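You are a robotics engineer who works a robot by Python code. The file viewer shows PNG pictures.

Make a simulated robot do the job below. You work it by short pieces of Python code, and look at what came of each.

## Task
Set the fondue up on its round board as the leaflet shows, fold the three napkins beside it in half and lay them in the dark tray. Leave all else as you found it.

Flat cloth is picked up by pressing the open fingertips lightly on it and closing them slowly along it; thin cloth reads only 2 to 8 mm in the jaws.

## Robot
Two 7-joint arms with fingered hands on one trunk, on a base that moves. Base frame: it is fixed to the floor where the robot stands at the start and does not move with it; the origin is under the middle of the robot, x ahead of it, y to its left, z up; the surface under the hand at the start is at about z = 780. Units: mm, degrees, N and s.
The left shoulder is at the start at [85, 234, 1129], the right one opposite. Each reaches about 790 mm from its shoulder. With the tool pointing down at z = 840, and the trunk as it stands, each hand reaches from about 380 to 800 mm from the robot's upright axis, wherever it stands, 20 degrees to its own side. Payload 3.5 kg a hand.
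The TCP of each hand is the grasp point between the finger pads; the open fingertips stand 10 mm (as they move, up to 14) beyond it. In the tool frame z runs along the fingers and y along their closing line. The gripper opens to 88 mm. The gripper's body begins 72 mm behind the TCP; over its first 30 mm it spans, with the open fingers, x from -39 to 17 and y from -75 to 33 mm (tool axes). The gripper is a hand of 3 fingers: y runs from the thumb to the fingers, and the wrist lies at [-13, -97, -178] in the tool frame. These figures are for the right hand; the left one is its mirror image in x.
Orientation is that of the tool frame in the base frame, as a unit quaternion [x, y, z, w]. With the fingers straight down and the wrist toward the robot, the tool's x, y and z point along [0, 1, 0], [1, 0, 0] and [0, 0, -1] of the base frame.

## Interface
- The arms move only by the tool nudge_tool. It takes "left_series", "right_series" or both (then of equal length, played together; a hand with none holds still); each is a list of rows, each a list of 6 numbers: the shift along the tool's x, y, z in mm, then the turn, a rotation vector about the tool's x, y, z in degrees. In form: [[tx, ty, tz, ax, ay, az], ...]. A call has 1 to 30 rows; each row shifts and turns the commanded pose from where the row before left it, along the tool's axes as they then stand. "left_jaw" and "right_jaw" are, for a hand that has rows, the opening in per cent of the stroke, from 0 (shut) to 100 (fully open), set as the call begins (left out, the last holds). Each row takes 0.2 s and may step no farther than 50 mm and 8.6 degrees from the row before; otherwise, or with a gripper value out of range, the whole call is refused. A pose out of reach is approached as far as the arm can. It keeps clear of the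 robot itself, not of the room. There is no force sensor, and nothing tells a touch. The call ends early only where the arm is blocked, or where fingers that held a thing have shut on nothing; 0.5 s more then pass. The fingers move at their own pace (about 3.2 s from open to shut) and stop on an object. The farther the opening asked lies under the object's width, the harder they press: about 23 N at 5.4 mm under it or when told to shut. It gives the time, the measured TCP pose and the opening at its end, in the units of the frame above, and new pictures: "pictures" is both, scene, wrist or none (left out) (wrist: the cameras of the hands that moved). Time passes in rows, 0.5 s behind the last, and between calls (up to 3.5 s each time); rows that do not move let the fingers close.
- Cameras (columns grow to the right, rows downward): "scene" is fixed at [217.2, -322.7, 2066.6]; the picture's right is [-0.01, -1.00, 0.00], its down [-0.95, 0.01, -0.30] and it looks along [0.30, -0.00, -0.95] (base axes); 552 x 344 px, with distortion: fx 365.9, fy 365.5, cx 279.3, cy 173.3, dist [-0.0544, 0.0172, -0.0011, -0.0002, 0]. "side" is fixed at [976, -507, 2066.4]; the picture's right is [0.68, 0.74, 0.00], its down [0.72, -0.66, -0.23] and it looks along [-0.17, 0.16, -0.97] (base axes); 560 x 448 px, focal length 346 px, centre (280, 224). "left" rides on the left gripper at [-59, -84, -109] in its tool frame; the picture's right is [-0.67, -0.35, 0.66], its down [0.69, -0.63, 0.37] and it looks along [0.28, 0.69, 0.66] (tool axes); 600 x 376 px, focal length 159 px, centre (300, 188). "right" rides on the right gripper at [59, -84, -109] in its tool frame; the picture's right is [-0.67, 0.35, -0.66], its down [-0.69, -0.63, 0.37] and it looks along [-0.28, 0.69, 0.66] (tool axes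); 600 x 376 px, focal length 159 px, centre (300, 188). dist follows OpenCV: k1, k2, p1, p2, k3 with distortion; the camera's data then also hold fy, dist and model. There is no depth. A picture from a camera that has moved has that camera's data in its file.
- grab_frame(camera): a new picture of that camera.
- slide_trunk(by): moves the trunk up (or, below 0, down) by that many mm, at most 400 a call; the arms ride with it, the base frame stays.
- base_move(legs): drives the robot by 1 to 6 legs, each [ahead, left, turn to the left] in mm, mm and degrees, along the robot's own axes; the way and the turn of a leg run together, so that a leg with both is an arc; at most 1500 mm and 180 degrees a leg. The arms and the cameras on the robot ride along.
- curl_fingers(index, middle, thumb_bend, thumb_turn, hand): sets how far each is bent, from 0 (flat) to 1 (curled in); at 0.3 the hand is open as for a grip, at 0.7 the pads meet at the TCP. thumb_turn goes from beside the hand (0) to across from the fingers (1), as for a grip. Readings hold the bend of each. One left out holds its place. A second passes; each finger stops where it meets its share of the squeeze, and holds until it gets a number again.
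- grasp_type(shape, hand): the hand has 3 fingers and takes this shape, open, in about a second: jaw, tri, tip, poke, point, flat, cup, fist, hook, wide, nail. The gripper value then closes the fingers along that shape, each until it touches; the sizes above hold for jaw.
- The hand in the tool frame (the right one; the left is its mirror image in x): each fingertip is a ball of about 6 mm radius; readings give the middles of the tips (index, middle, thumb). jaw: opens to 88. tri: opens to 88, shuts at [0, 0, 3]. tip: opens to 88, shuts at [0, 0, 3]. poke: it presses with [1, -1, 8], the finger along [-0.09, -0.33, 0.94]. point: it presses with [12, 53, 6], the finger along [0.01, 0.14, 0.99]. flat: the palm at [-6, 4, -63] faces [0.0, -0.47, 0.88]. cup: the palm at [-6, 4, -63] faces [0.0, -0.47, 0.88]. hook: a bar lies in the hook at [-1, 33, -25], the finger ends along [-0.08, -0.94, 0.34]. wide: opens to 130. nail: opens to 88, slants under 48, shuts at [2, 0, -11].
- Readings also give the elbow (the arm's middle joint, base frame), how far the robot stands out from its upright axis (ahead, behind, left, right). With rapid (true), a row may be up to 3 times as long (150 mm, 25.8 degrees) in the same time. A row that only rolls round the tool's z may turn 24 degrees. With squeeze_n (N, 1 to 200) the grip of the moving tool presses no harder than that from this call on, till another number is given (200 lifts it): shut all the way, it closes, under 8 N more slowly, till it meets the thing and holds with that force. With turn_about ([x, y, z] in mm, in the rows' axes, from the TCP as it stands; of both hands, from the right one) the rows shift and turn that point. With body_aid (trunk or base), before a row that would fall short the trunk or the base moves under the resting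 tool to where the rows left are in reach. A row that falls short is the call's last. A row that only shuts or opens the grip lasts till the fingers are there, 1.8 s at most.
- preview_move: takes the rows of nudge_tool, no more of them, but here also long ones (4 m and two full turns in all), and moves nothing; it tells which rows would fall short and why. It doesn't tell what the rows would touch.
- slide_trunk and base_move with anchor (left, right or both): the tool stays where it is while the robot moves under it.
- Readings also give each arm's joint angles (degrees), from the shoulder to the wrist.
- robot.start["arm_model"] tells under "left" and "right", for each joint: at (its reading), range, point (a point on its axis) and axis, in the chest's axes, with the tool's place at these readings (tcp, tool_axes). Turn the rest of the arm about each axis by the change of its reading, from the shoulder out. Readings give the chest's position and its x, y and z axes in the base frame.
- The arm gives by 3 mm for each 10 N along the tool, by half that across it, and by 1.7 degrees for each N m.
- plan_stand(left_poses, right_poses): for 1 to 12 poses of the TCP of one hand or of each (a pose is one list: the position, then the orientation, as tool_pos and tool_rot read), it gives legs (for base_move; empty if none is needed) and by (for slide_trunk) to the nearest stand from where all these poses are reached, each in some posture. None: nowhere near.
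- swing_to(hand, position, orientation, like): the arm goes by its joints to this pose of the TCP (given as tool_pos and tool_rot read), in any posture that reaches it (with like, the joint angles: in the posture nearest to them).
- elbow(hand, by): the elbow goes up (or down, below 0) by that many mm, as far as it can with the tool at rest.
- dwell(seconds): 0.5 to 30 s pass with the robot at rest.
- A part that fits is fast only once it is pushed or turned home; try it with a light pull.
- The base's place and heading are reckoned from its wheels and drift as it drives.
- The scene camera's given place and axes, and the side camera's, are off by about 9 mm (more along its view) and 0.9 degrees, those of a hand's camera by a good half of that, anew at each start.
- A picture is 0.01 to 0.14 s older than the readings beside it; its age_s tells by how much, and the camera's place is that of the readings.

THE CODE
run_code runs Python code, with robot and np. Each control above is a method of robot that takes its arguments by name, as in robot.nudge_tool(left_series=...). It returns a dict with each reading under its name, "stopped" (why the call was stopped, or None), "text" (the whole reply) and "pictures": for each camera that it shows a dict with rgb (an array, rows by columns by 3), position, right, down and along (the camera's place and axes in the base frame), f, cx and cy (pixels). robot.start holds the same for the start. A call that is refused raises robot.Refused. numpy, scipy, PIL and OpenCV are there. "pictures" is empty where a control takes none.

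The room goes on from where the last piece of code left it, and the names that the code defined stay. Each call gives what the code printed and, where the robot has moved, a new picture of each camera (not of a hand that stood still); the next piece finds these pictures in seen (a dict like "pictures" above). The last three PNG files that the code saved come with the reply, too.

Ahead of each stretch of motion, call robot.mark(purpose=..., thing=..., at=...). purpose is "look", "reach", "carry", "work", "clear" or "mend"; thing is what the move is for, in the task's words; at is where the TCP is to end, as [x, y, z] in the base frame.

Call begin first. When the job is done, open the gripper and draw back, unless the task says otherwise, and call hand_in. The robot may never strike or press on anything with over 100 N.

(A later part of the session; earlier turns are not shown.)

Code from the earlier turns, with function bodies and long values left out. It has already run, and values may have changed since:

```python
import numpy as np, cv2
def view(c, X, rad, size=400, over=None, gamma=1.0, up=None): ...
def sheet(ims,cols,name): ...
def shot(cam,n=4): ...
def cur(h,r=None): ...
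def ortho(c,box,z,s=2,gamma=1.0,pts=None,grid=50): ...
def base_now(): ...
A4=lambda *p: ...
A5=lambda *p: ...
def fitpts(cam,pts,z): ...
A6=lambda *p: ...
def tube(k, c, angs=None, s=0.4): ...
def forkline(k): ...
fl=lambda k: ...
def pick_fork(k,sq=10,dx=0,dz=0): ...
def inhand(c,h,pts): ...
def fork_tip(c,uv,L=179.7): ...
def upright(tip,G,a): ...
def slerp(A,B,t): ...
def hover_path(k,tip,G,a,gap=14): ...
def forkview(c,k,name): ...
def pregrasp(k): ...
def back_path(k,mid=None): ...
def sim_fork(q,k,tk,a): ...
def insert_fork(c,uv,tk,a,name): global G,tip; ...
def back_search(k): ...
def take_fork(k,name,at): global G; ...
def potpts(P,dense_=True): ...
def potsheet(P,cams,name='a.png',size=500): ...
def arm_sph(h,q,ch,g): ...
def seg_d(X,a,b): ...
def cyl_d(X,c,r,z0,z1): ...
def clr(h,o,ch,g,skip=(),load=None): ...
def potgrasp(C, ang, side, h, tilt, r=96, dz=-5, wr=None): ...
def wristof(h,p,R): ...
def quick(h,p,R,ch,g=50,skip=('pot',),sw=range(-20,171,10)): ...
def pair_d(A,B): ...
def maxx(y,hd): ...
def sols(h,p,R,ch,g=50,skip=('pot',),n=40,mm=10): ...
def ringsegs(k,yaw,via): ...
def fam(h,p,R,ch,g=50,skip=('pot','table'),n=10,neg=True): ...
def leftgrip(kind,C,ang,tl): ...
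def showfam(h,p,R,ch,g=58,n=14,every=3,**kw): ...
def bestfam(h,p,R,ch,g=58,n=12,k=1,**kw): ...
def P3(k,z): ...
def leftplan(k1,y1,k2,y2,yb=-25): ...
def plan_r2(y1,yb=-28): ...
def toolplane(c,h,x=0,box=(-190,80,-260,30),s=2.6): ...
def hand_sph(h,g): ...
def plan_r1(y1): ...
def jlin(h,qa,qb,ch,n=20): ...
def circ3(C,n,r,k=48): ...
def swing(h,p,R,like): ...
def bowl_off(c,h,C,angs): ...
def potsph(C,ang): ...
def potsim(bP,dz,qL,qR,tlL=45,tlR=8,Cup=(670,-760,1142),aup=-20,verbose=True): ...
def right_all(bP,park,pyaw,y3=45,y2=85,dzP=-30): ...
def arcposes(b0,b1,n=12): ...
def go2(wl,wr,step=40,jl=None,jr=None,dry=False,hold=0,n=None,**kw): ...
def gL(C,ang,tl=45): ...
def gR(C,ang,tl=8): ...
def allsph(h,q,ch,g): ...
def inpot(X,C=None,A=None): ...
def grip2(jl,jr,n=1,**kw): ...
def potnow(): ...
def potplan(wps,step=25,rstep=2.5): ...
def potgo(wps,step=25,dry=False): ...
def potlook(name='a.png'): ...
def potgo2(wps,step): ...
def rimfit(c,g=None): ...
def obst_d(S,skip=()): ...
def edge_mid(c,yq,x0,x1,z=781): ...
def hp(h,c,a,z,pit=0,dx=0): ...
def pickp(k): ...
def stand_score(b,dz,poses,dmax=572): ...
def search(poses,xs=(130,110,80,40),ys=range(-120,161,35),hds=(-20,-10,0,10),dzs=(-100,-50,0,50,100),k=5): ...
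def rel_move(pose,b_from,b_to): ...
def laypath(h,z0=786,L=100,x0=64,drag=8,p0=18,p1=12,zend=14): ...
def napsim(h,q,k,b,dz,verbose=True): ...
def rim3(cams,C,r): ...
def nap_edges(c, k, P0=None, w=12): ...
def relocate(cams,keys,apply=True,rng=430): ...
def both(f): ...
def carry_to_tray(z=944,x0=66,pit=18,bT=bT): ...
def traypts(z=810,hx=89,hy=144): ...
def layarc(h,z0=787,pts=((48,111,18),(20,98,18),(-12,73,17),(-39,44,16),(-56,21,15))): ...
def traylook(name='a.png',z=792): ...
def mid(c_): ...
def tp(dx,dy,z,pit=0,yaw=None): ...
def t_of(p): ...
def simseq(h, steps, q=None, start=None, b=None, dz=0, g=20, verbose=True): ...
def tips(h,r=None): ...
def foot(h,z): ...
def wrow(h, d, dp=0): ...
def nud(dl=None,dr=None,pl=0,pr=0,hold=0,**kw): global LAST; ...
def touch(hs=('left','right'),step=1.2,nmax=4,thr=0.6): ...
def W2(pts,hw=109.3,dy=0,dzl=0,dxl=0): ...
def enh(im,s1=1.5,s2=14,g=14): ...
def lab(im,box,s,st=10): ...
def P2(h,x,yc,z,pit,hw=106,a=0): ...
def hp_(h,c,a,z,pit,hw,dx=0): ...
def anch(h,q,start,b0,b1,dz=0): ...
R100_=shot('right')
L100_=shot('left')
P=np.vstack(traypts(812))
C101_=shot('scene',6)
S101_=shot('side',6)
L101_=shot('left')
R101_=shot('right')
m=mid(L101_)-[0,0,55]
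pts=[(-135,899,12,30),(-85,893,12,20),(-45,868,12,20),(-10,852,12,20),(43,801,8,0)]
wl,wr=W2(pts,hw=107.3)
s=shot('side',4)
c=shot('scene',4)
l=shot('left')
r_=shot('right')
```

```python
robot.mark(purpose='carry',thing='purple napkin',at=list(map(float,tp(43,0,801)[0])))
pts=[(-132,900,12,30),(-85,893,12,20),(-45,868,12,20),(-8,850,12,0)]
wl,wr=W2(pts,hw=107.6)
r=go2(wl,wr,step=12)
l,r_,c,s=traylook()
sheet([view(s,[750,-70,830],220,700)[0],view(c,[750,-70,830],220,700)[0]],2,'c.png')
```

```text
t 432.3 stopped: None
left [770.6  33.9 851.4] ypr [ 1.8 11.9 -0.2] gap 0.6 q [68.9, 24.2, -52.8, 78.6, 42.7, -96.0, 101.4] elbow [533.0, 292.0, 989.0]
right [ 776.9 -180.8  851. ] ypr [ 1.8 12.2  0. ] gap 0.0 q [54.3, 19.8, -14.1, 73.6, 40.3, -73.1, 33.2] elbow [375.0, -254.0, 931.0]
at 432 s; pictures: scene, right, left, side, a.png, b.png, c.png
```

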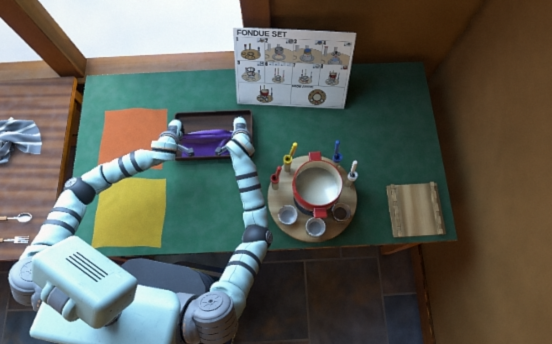

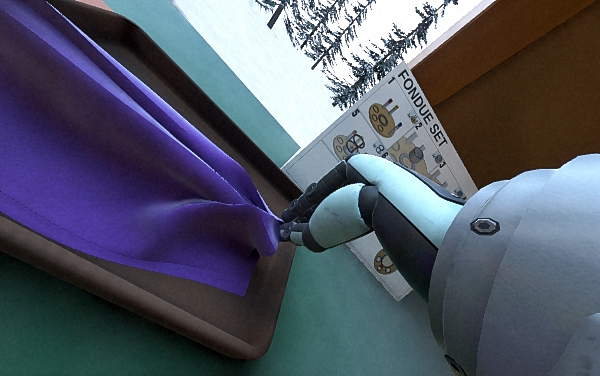

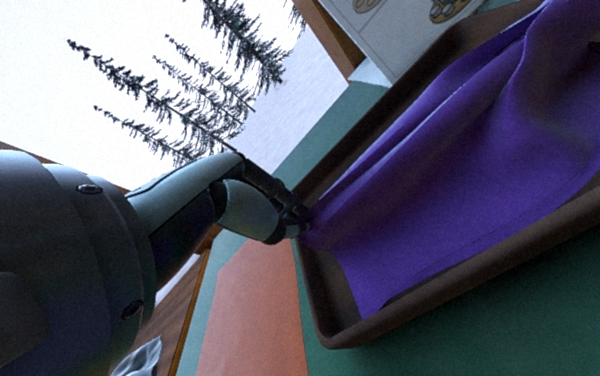

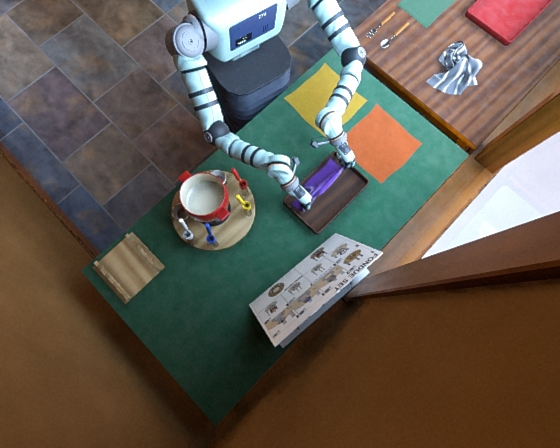

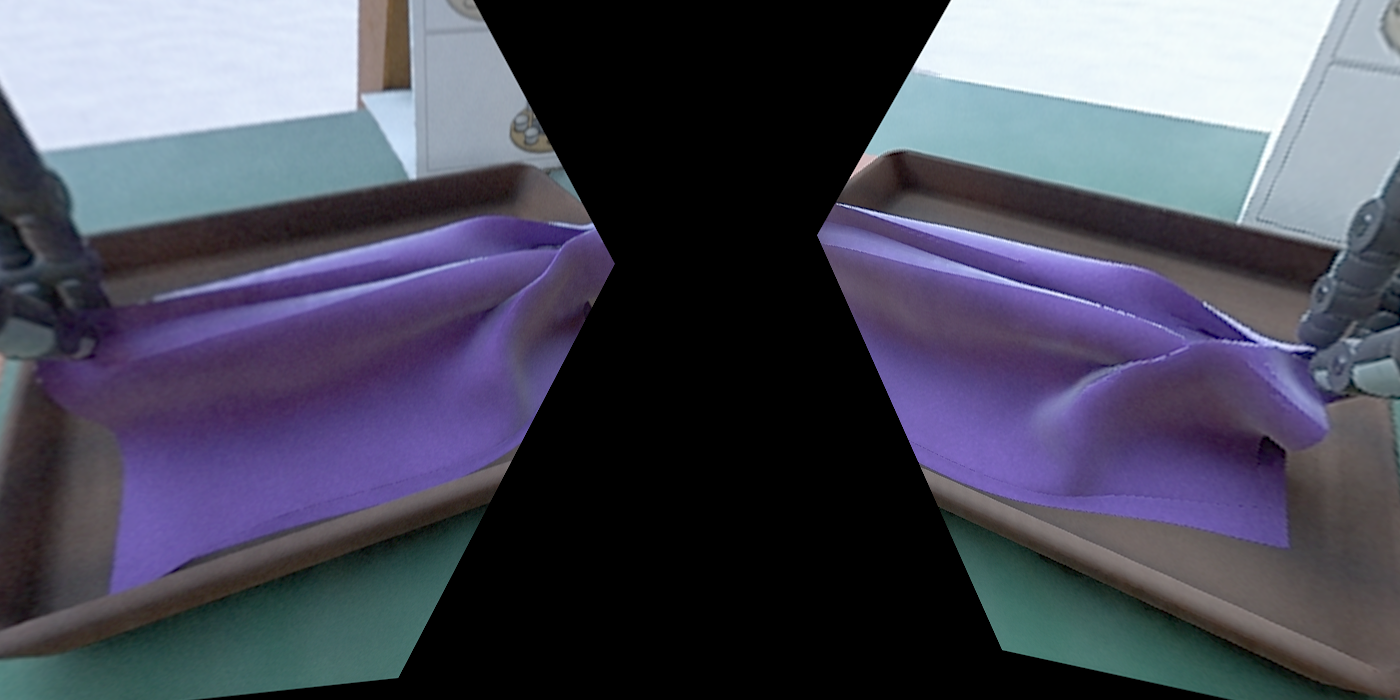

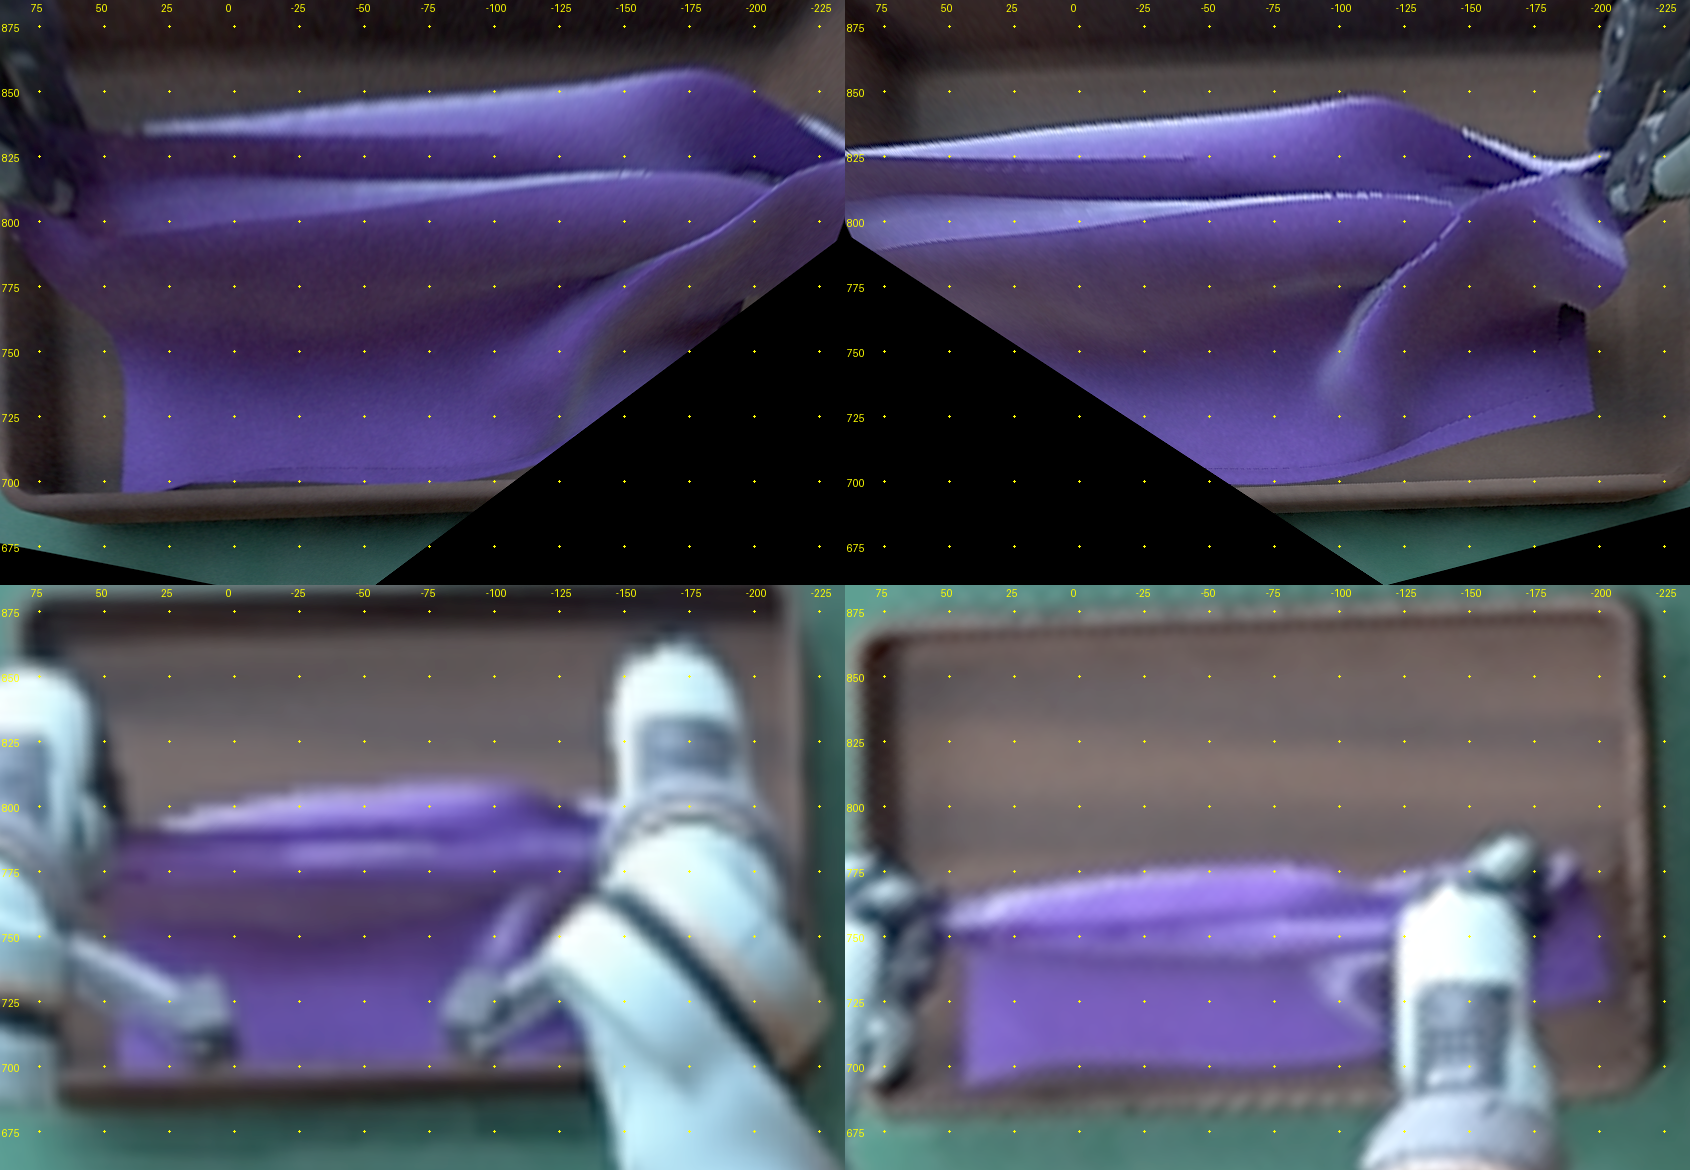

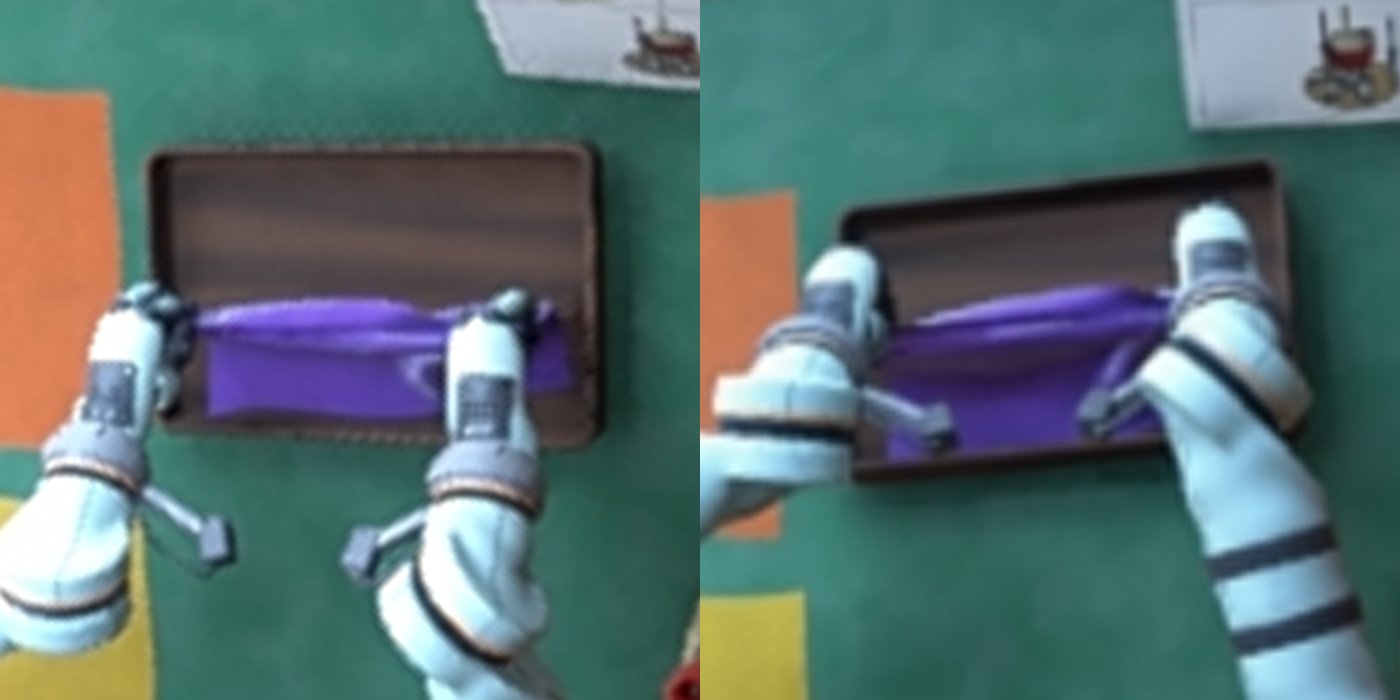

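```python
pts=[(24,824,11,20),(43,801,9,0)]
wl,wr=W2(pts,hw=108.3)
r=go2(wl,wr,step=11)
l,r_,c,s=traylook()
```

```text
t 434.7 stopped: None
left [823.2  36.5 800.7] ypr [1.8 9.2 0.3] gap 0.6 q [73.8, 18.6, -57.2, 53.4, 40.1, -74.6, 90.2] elbow [534.0, 254.0, 1002.0]
right [ 829.5 -180.   801.1] ypr [1.6 8.8 0.1] gap 0.0 q [67.9, 15.2, -17.1, 39.0, 39.6, -53.1, 20.0] elbow [424.0, -218.0, 983.0]
at 435 s; pictures: scene, right, left, side, a.png, b.png
```

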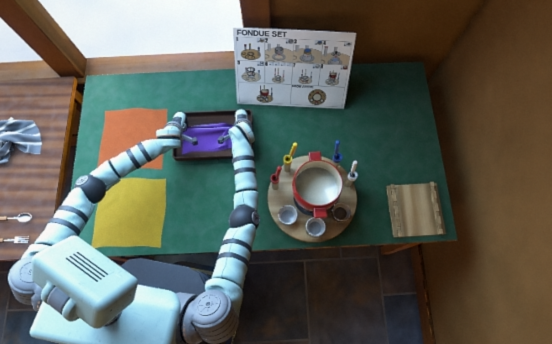

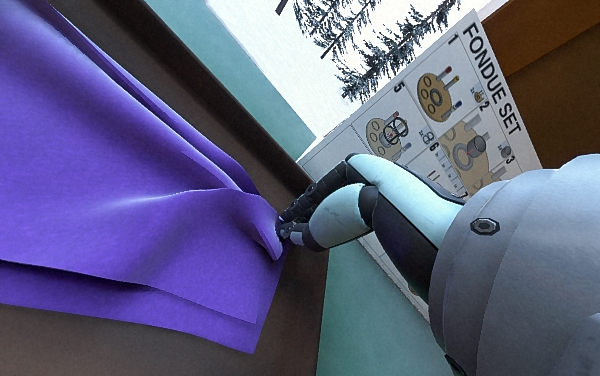

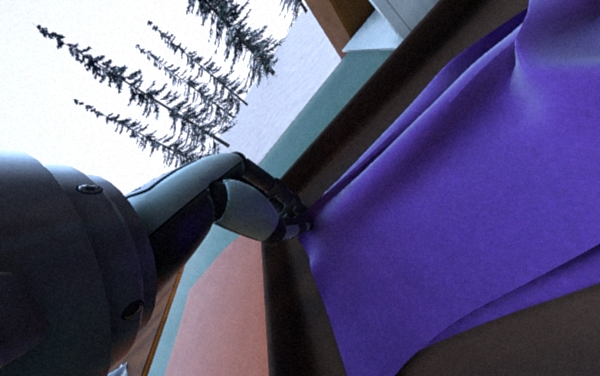

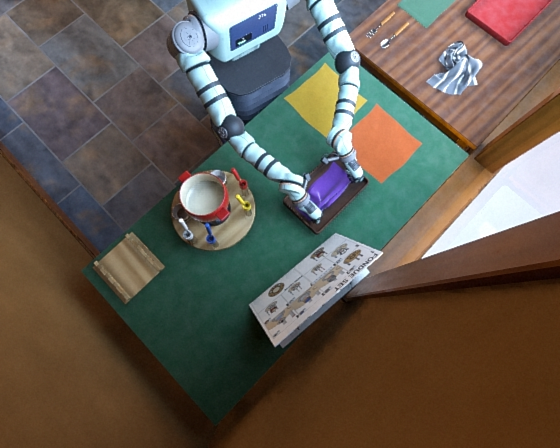

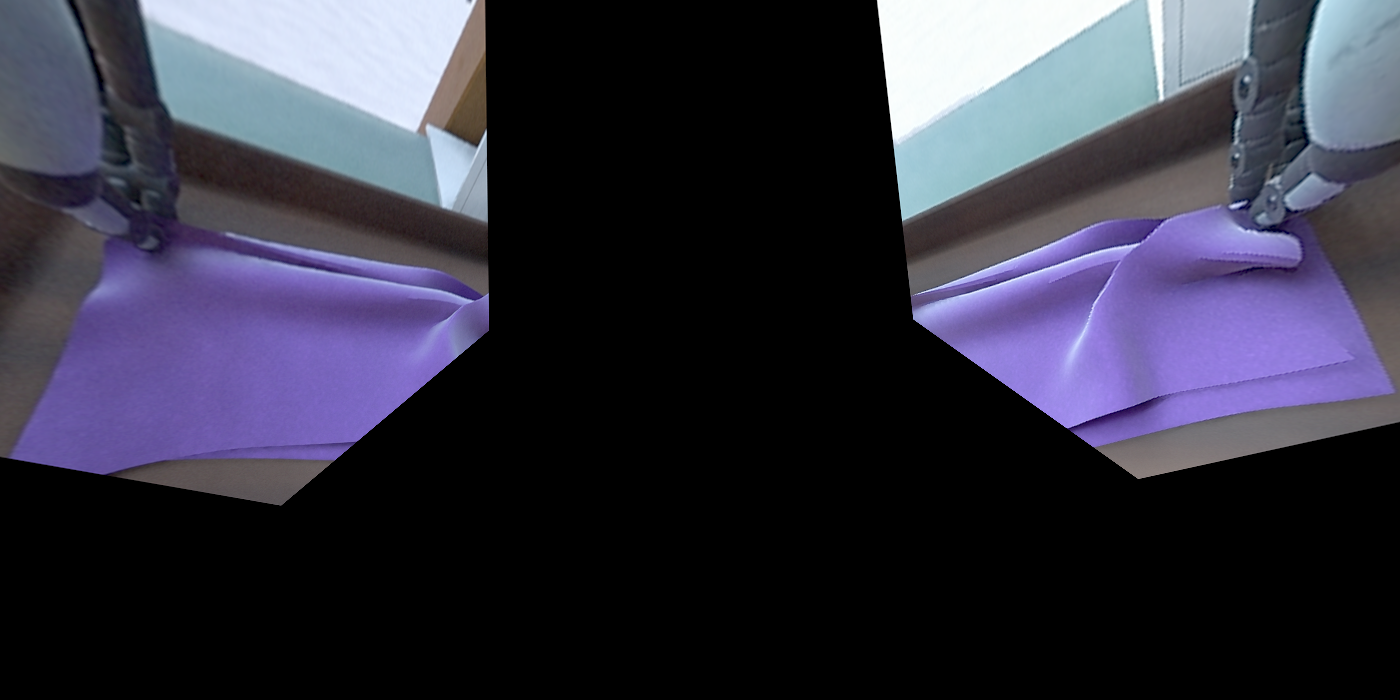

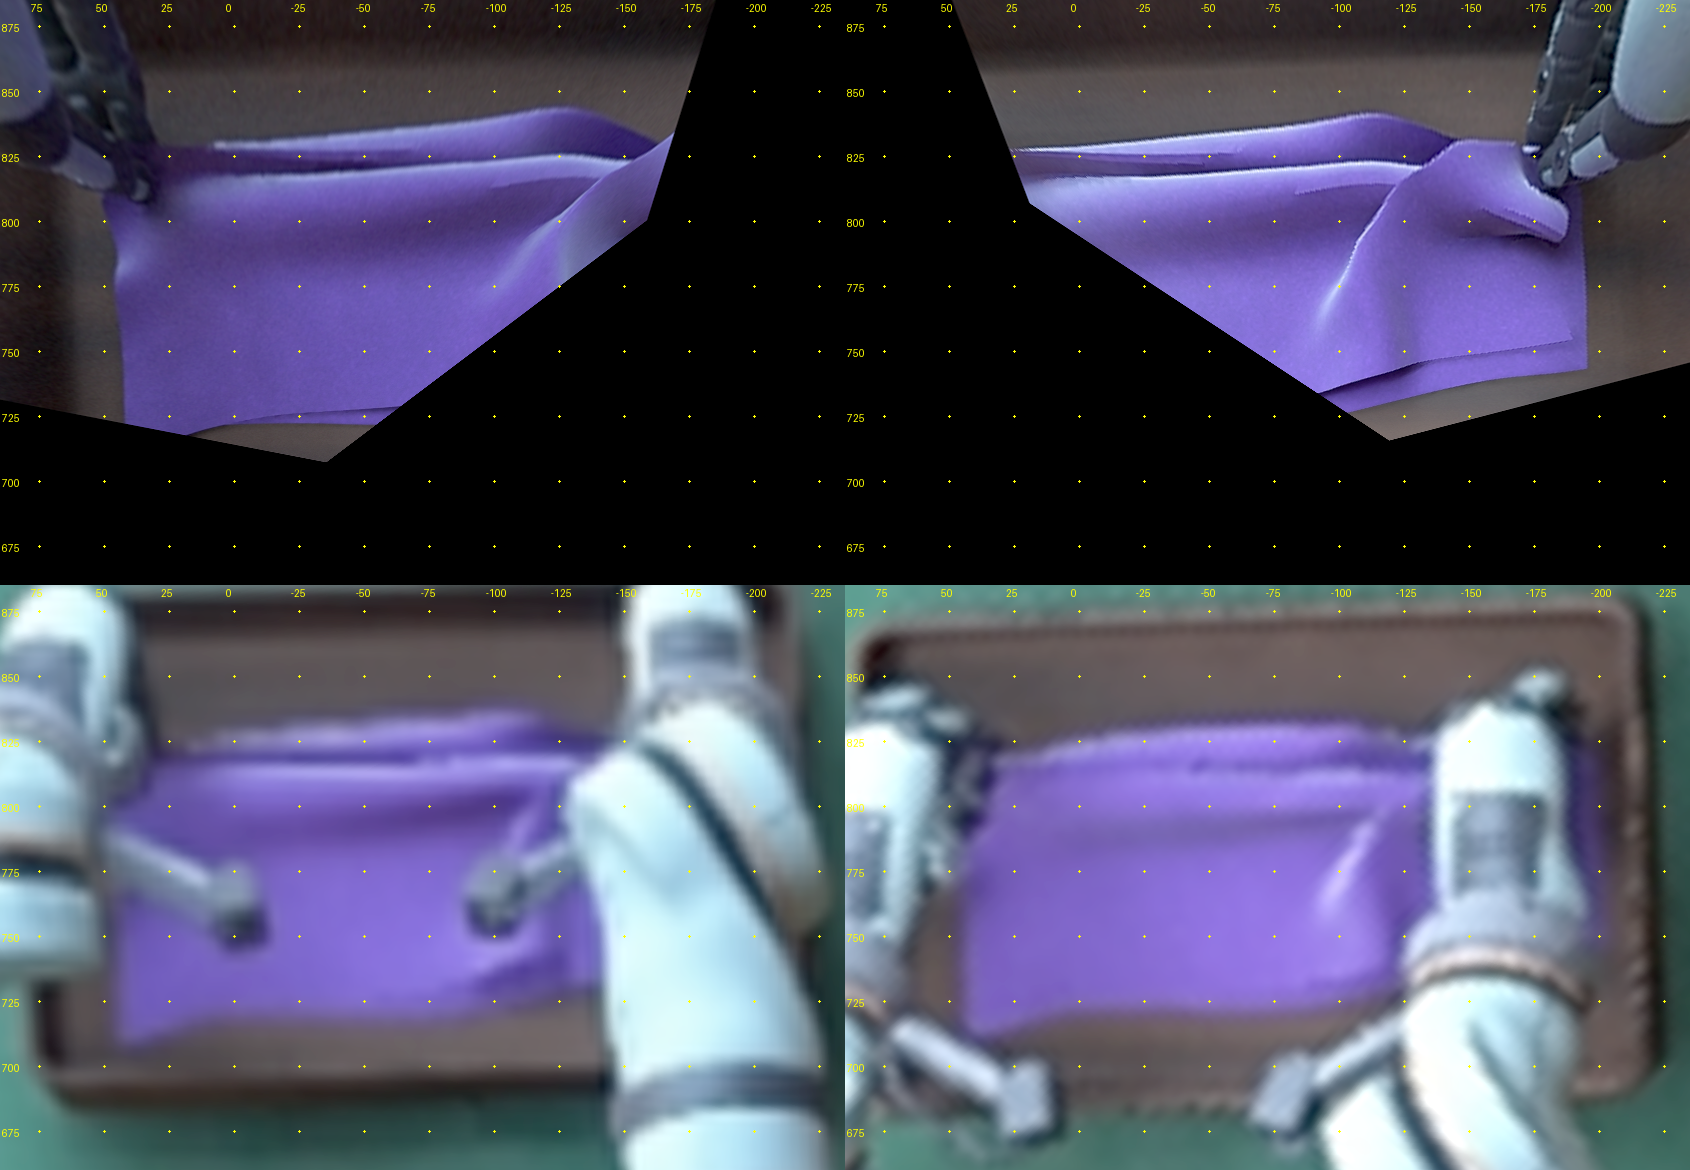

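```python
robot.mark(purpose='clear',thing='purple napkin',at=list(map(float,tp(30,0,870)[0])))
r=grip2(22,22,n=4)
l,r_,c,s=traylook()
```

```text
t 436.3 stopped: None
left [823.3  36.7 800.5] ypr [1.8 9.2 0.3] gap 20.9 q [73.8, 18.6, -57.2, 53.5, 40.0, -74.7, 90.2] elbow [534.0, 254.0, 1002.0]
right [ 829.6 -180.3  800.6] ypr [1.6 8.8 0.1] gap 23.2 q [67.8, 15.2, -17.1, 39.1, 39.6, -53.0, 20.0] elbow [424.0, -219.0, 983.0]
[[-5.1, 17.1, 3.5], [9.6, 17.3, 2.9], [-0.9, -17.2, 2.1]] [[5.0, 17.9, 3.6], [-8.7, 17.2, 3.0], [-0.6, -17.2, 2.4]]
at 436 s; pictures: scene, right, left, side, a.png, b.png
```

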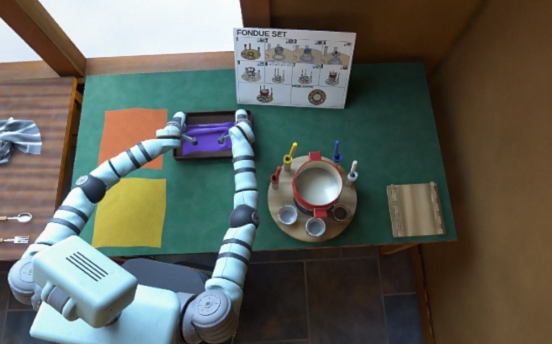

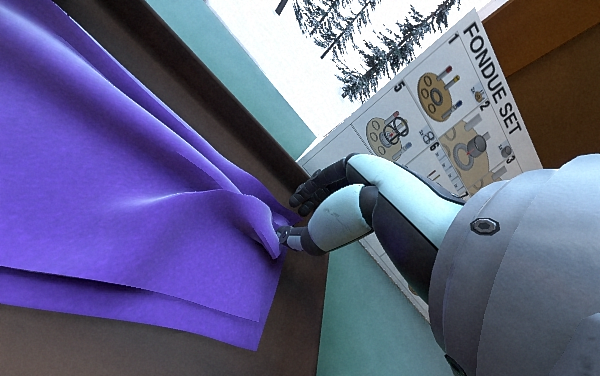

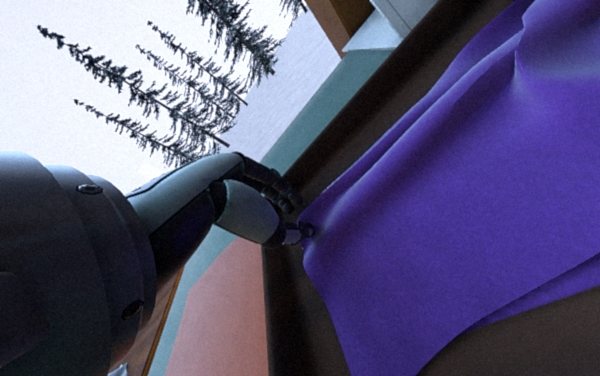

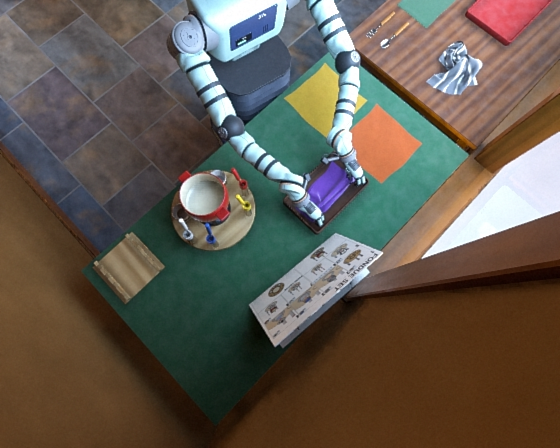

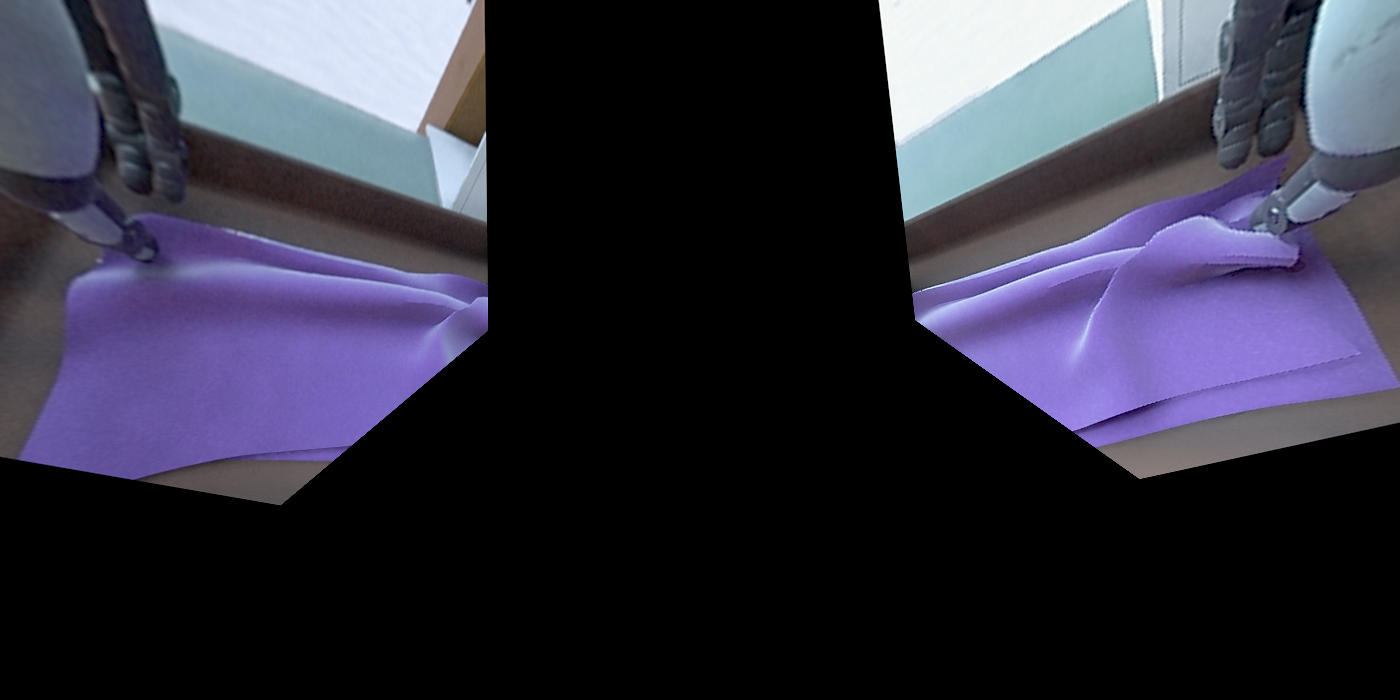

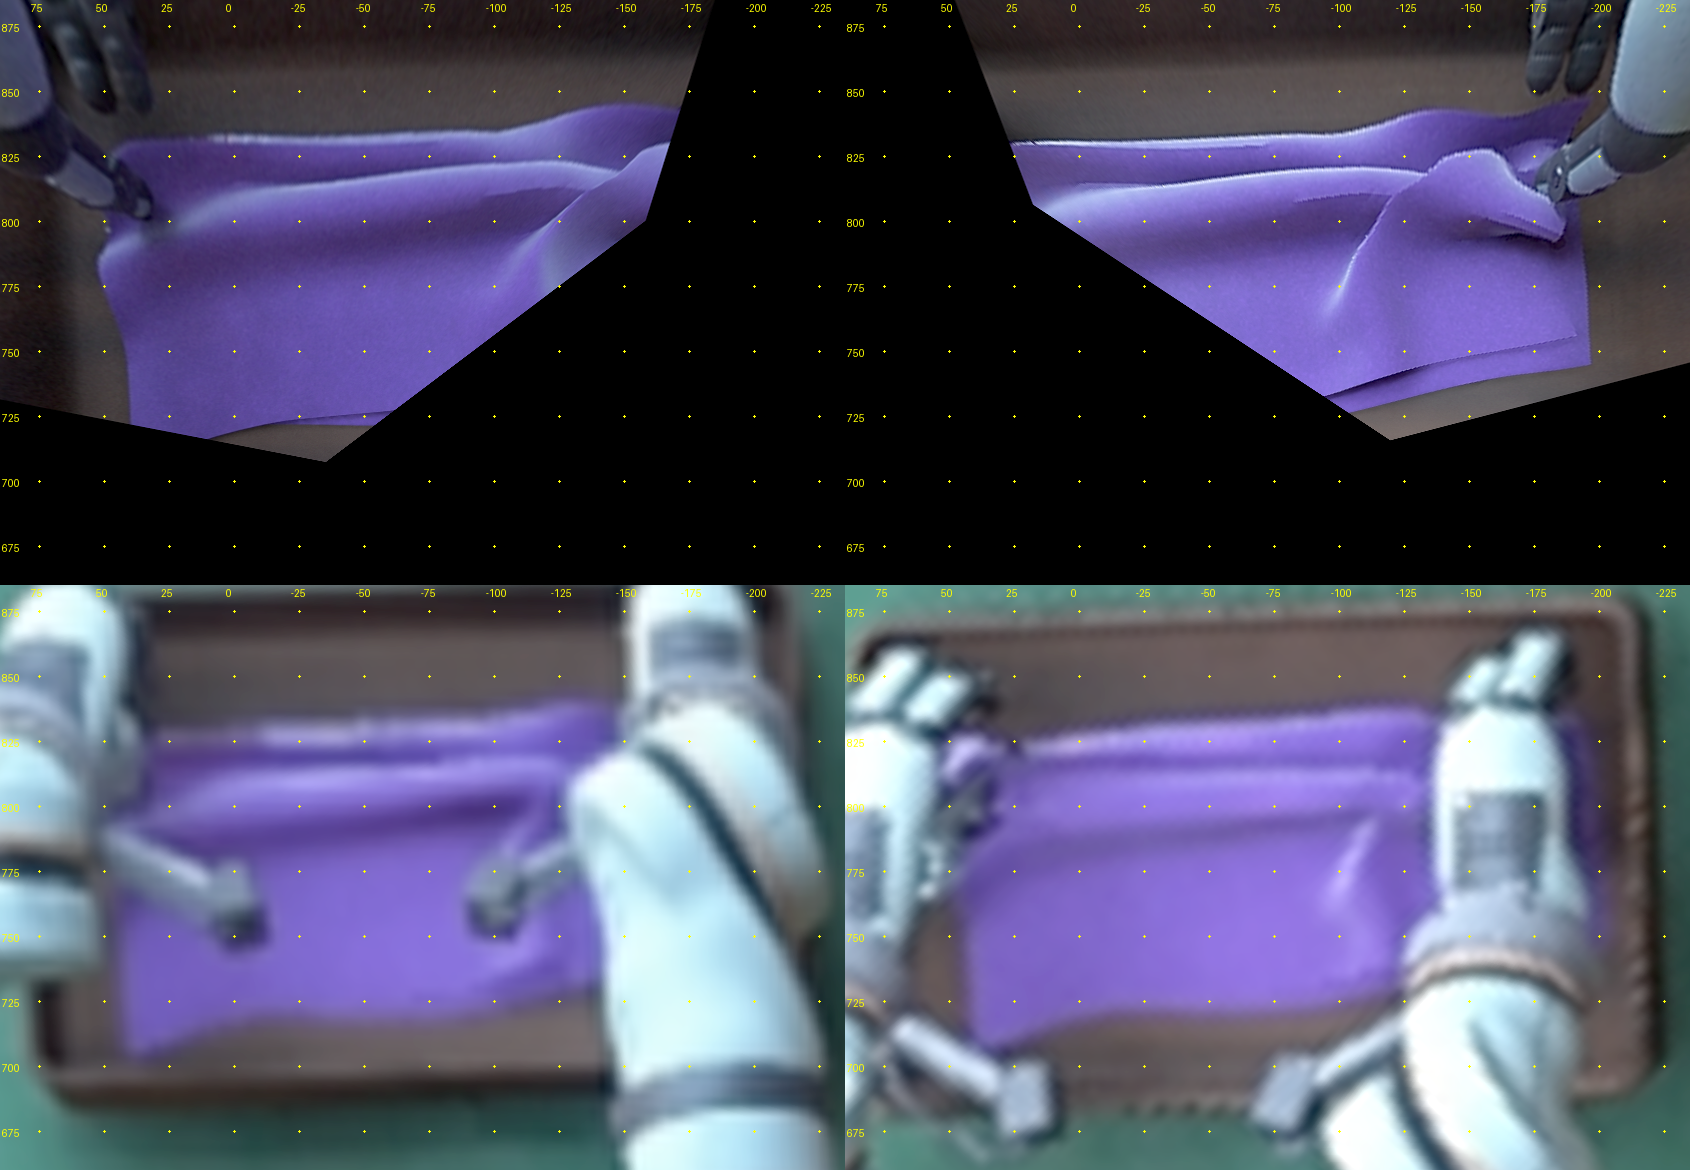

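```python
a=view(r_,[805,-170,798],55,800,gamma=0.6)[0]; b=view(l,[805,30,798],55,800,gamma=0.55)[0]
sheet([b,a],2,'a.png')
print(tips('right'),tips('left'))
```

```text
[[ 847.7201318  -174.74307602  799.80195001]
 [ 847.32981668 -188.46070335  800.26493465]
 [ 813.02762839 -181.33472592  795.58408809]] [[840.90424634  32.20512808 799.76389527]
 [840.53685441  46.89712953 800.47108448]
 [806.7075795   35.34012139 795.65904517]]
at 436 s; pictures: a.png
```

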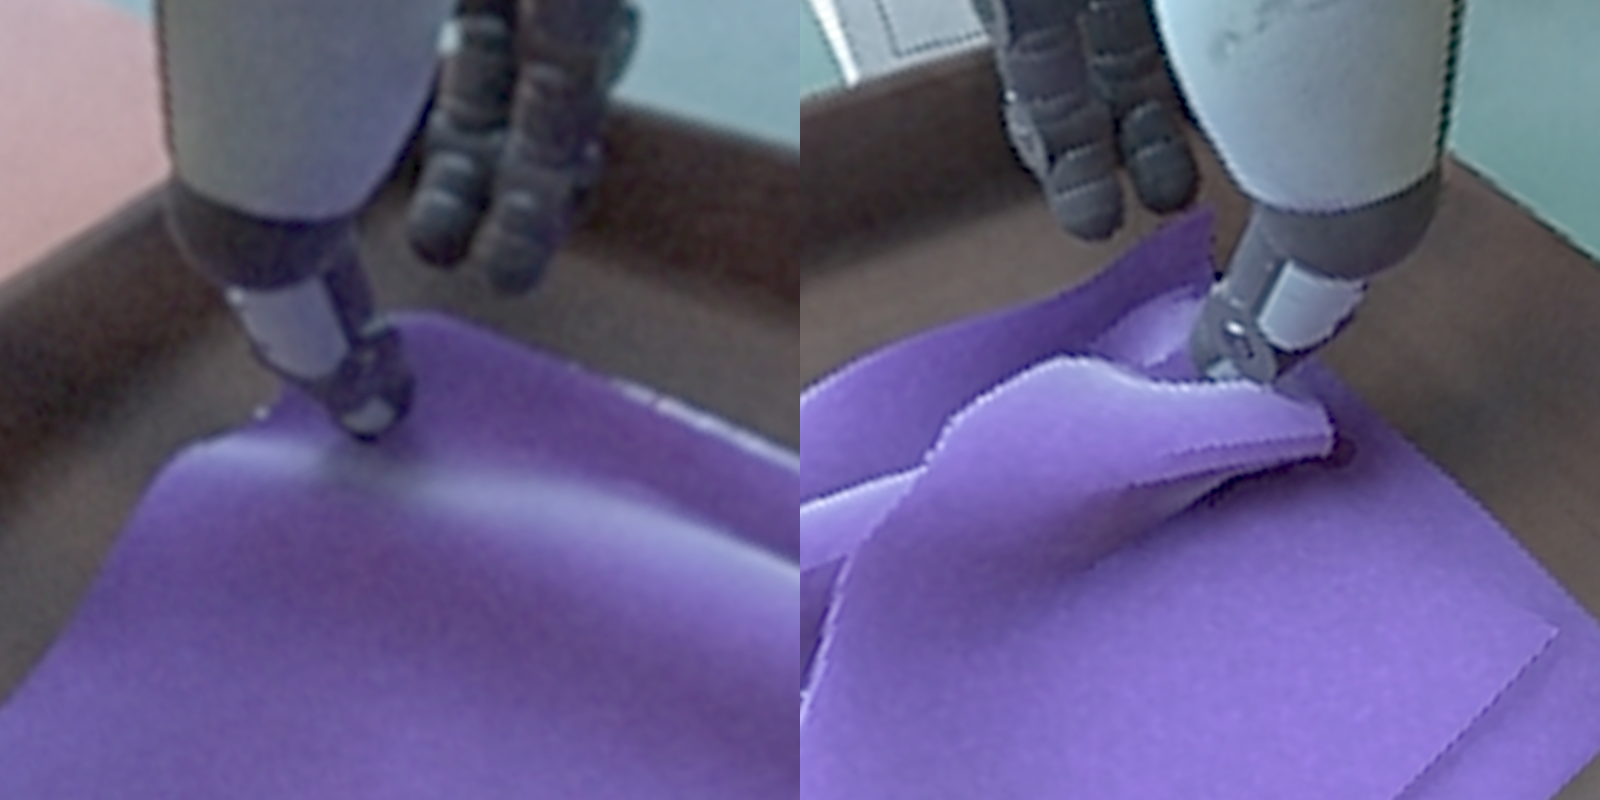

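```python
pts=[(44,830,9,15),(-15,880,8,0)]
wl,wr=W2(pts,hw=108.3)
r=go2(wl,wr,step=22)
l,r_,c,s=traylook()
sheet([view(s,[783,-73,795],180,800,gamma=0.8)[0],view(c,[783,-73,795],180,800,gamma=0.8)[0]],2,'c.png')
```

```text
t 438.2 stopped: None
left [764.8  34.9 880.6] ypr [ 1.2  7.9 -0.2] gap 21.8 q [71.7, 25.6, -50.3, 80.2, 52.1, -101.7, 100.5] elbow [541.0, 293.0, 1006.0]
right [ 770.7 -182.4  880. ] ypr [1.7 8.2 0.1] gap 23.5 q [57.6, 19.9, -11.7, 74.6, 45.7, -84.2, 35.8] elbow [388.0, -253.0, 945.0]
at 438 s; pictures: scene, right, left, side, a.png, b.png, c.png
```

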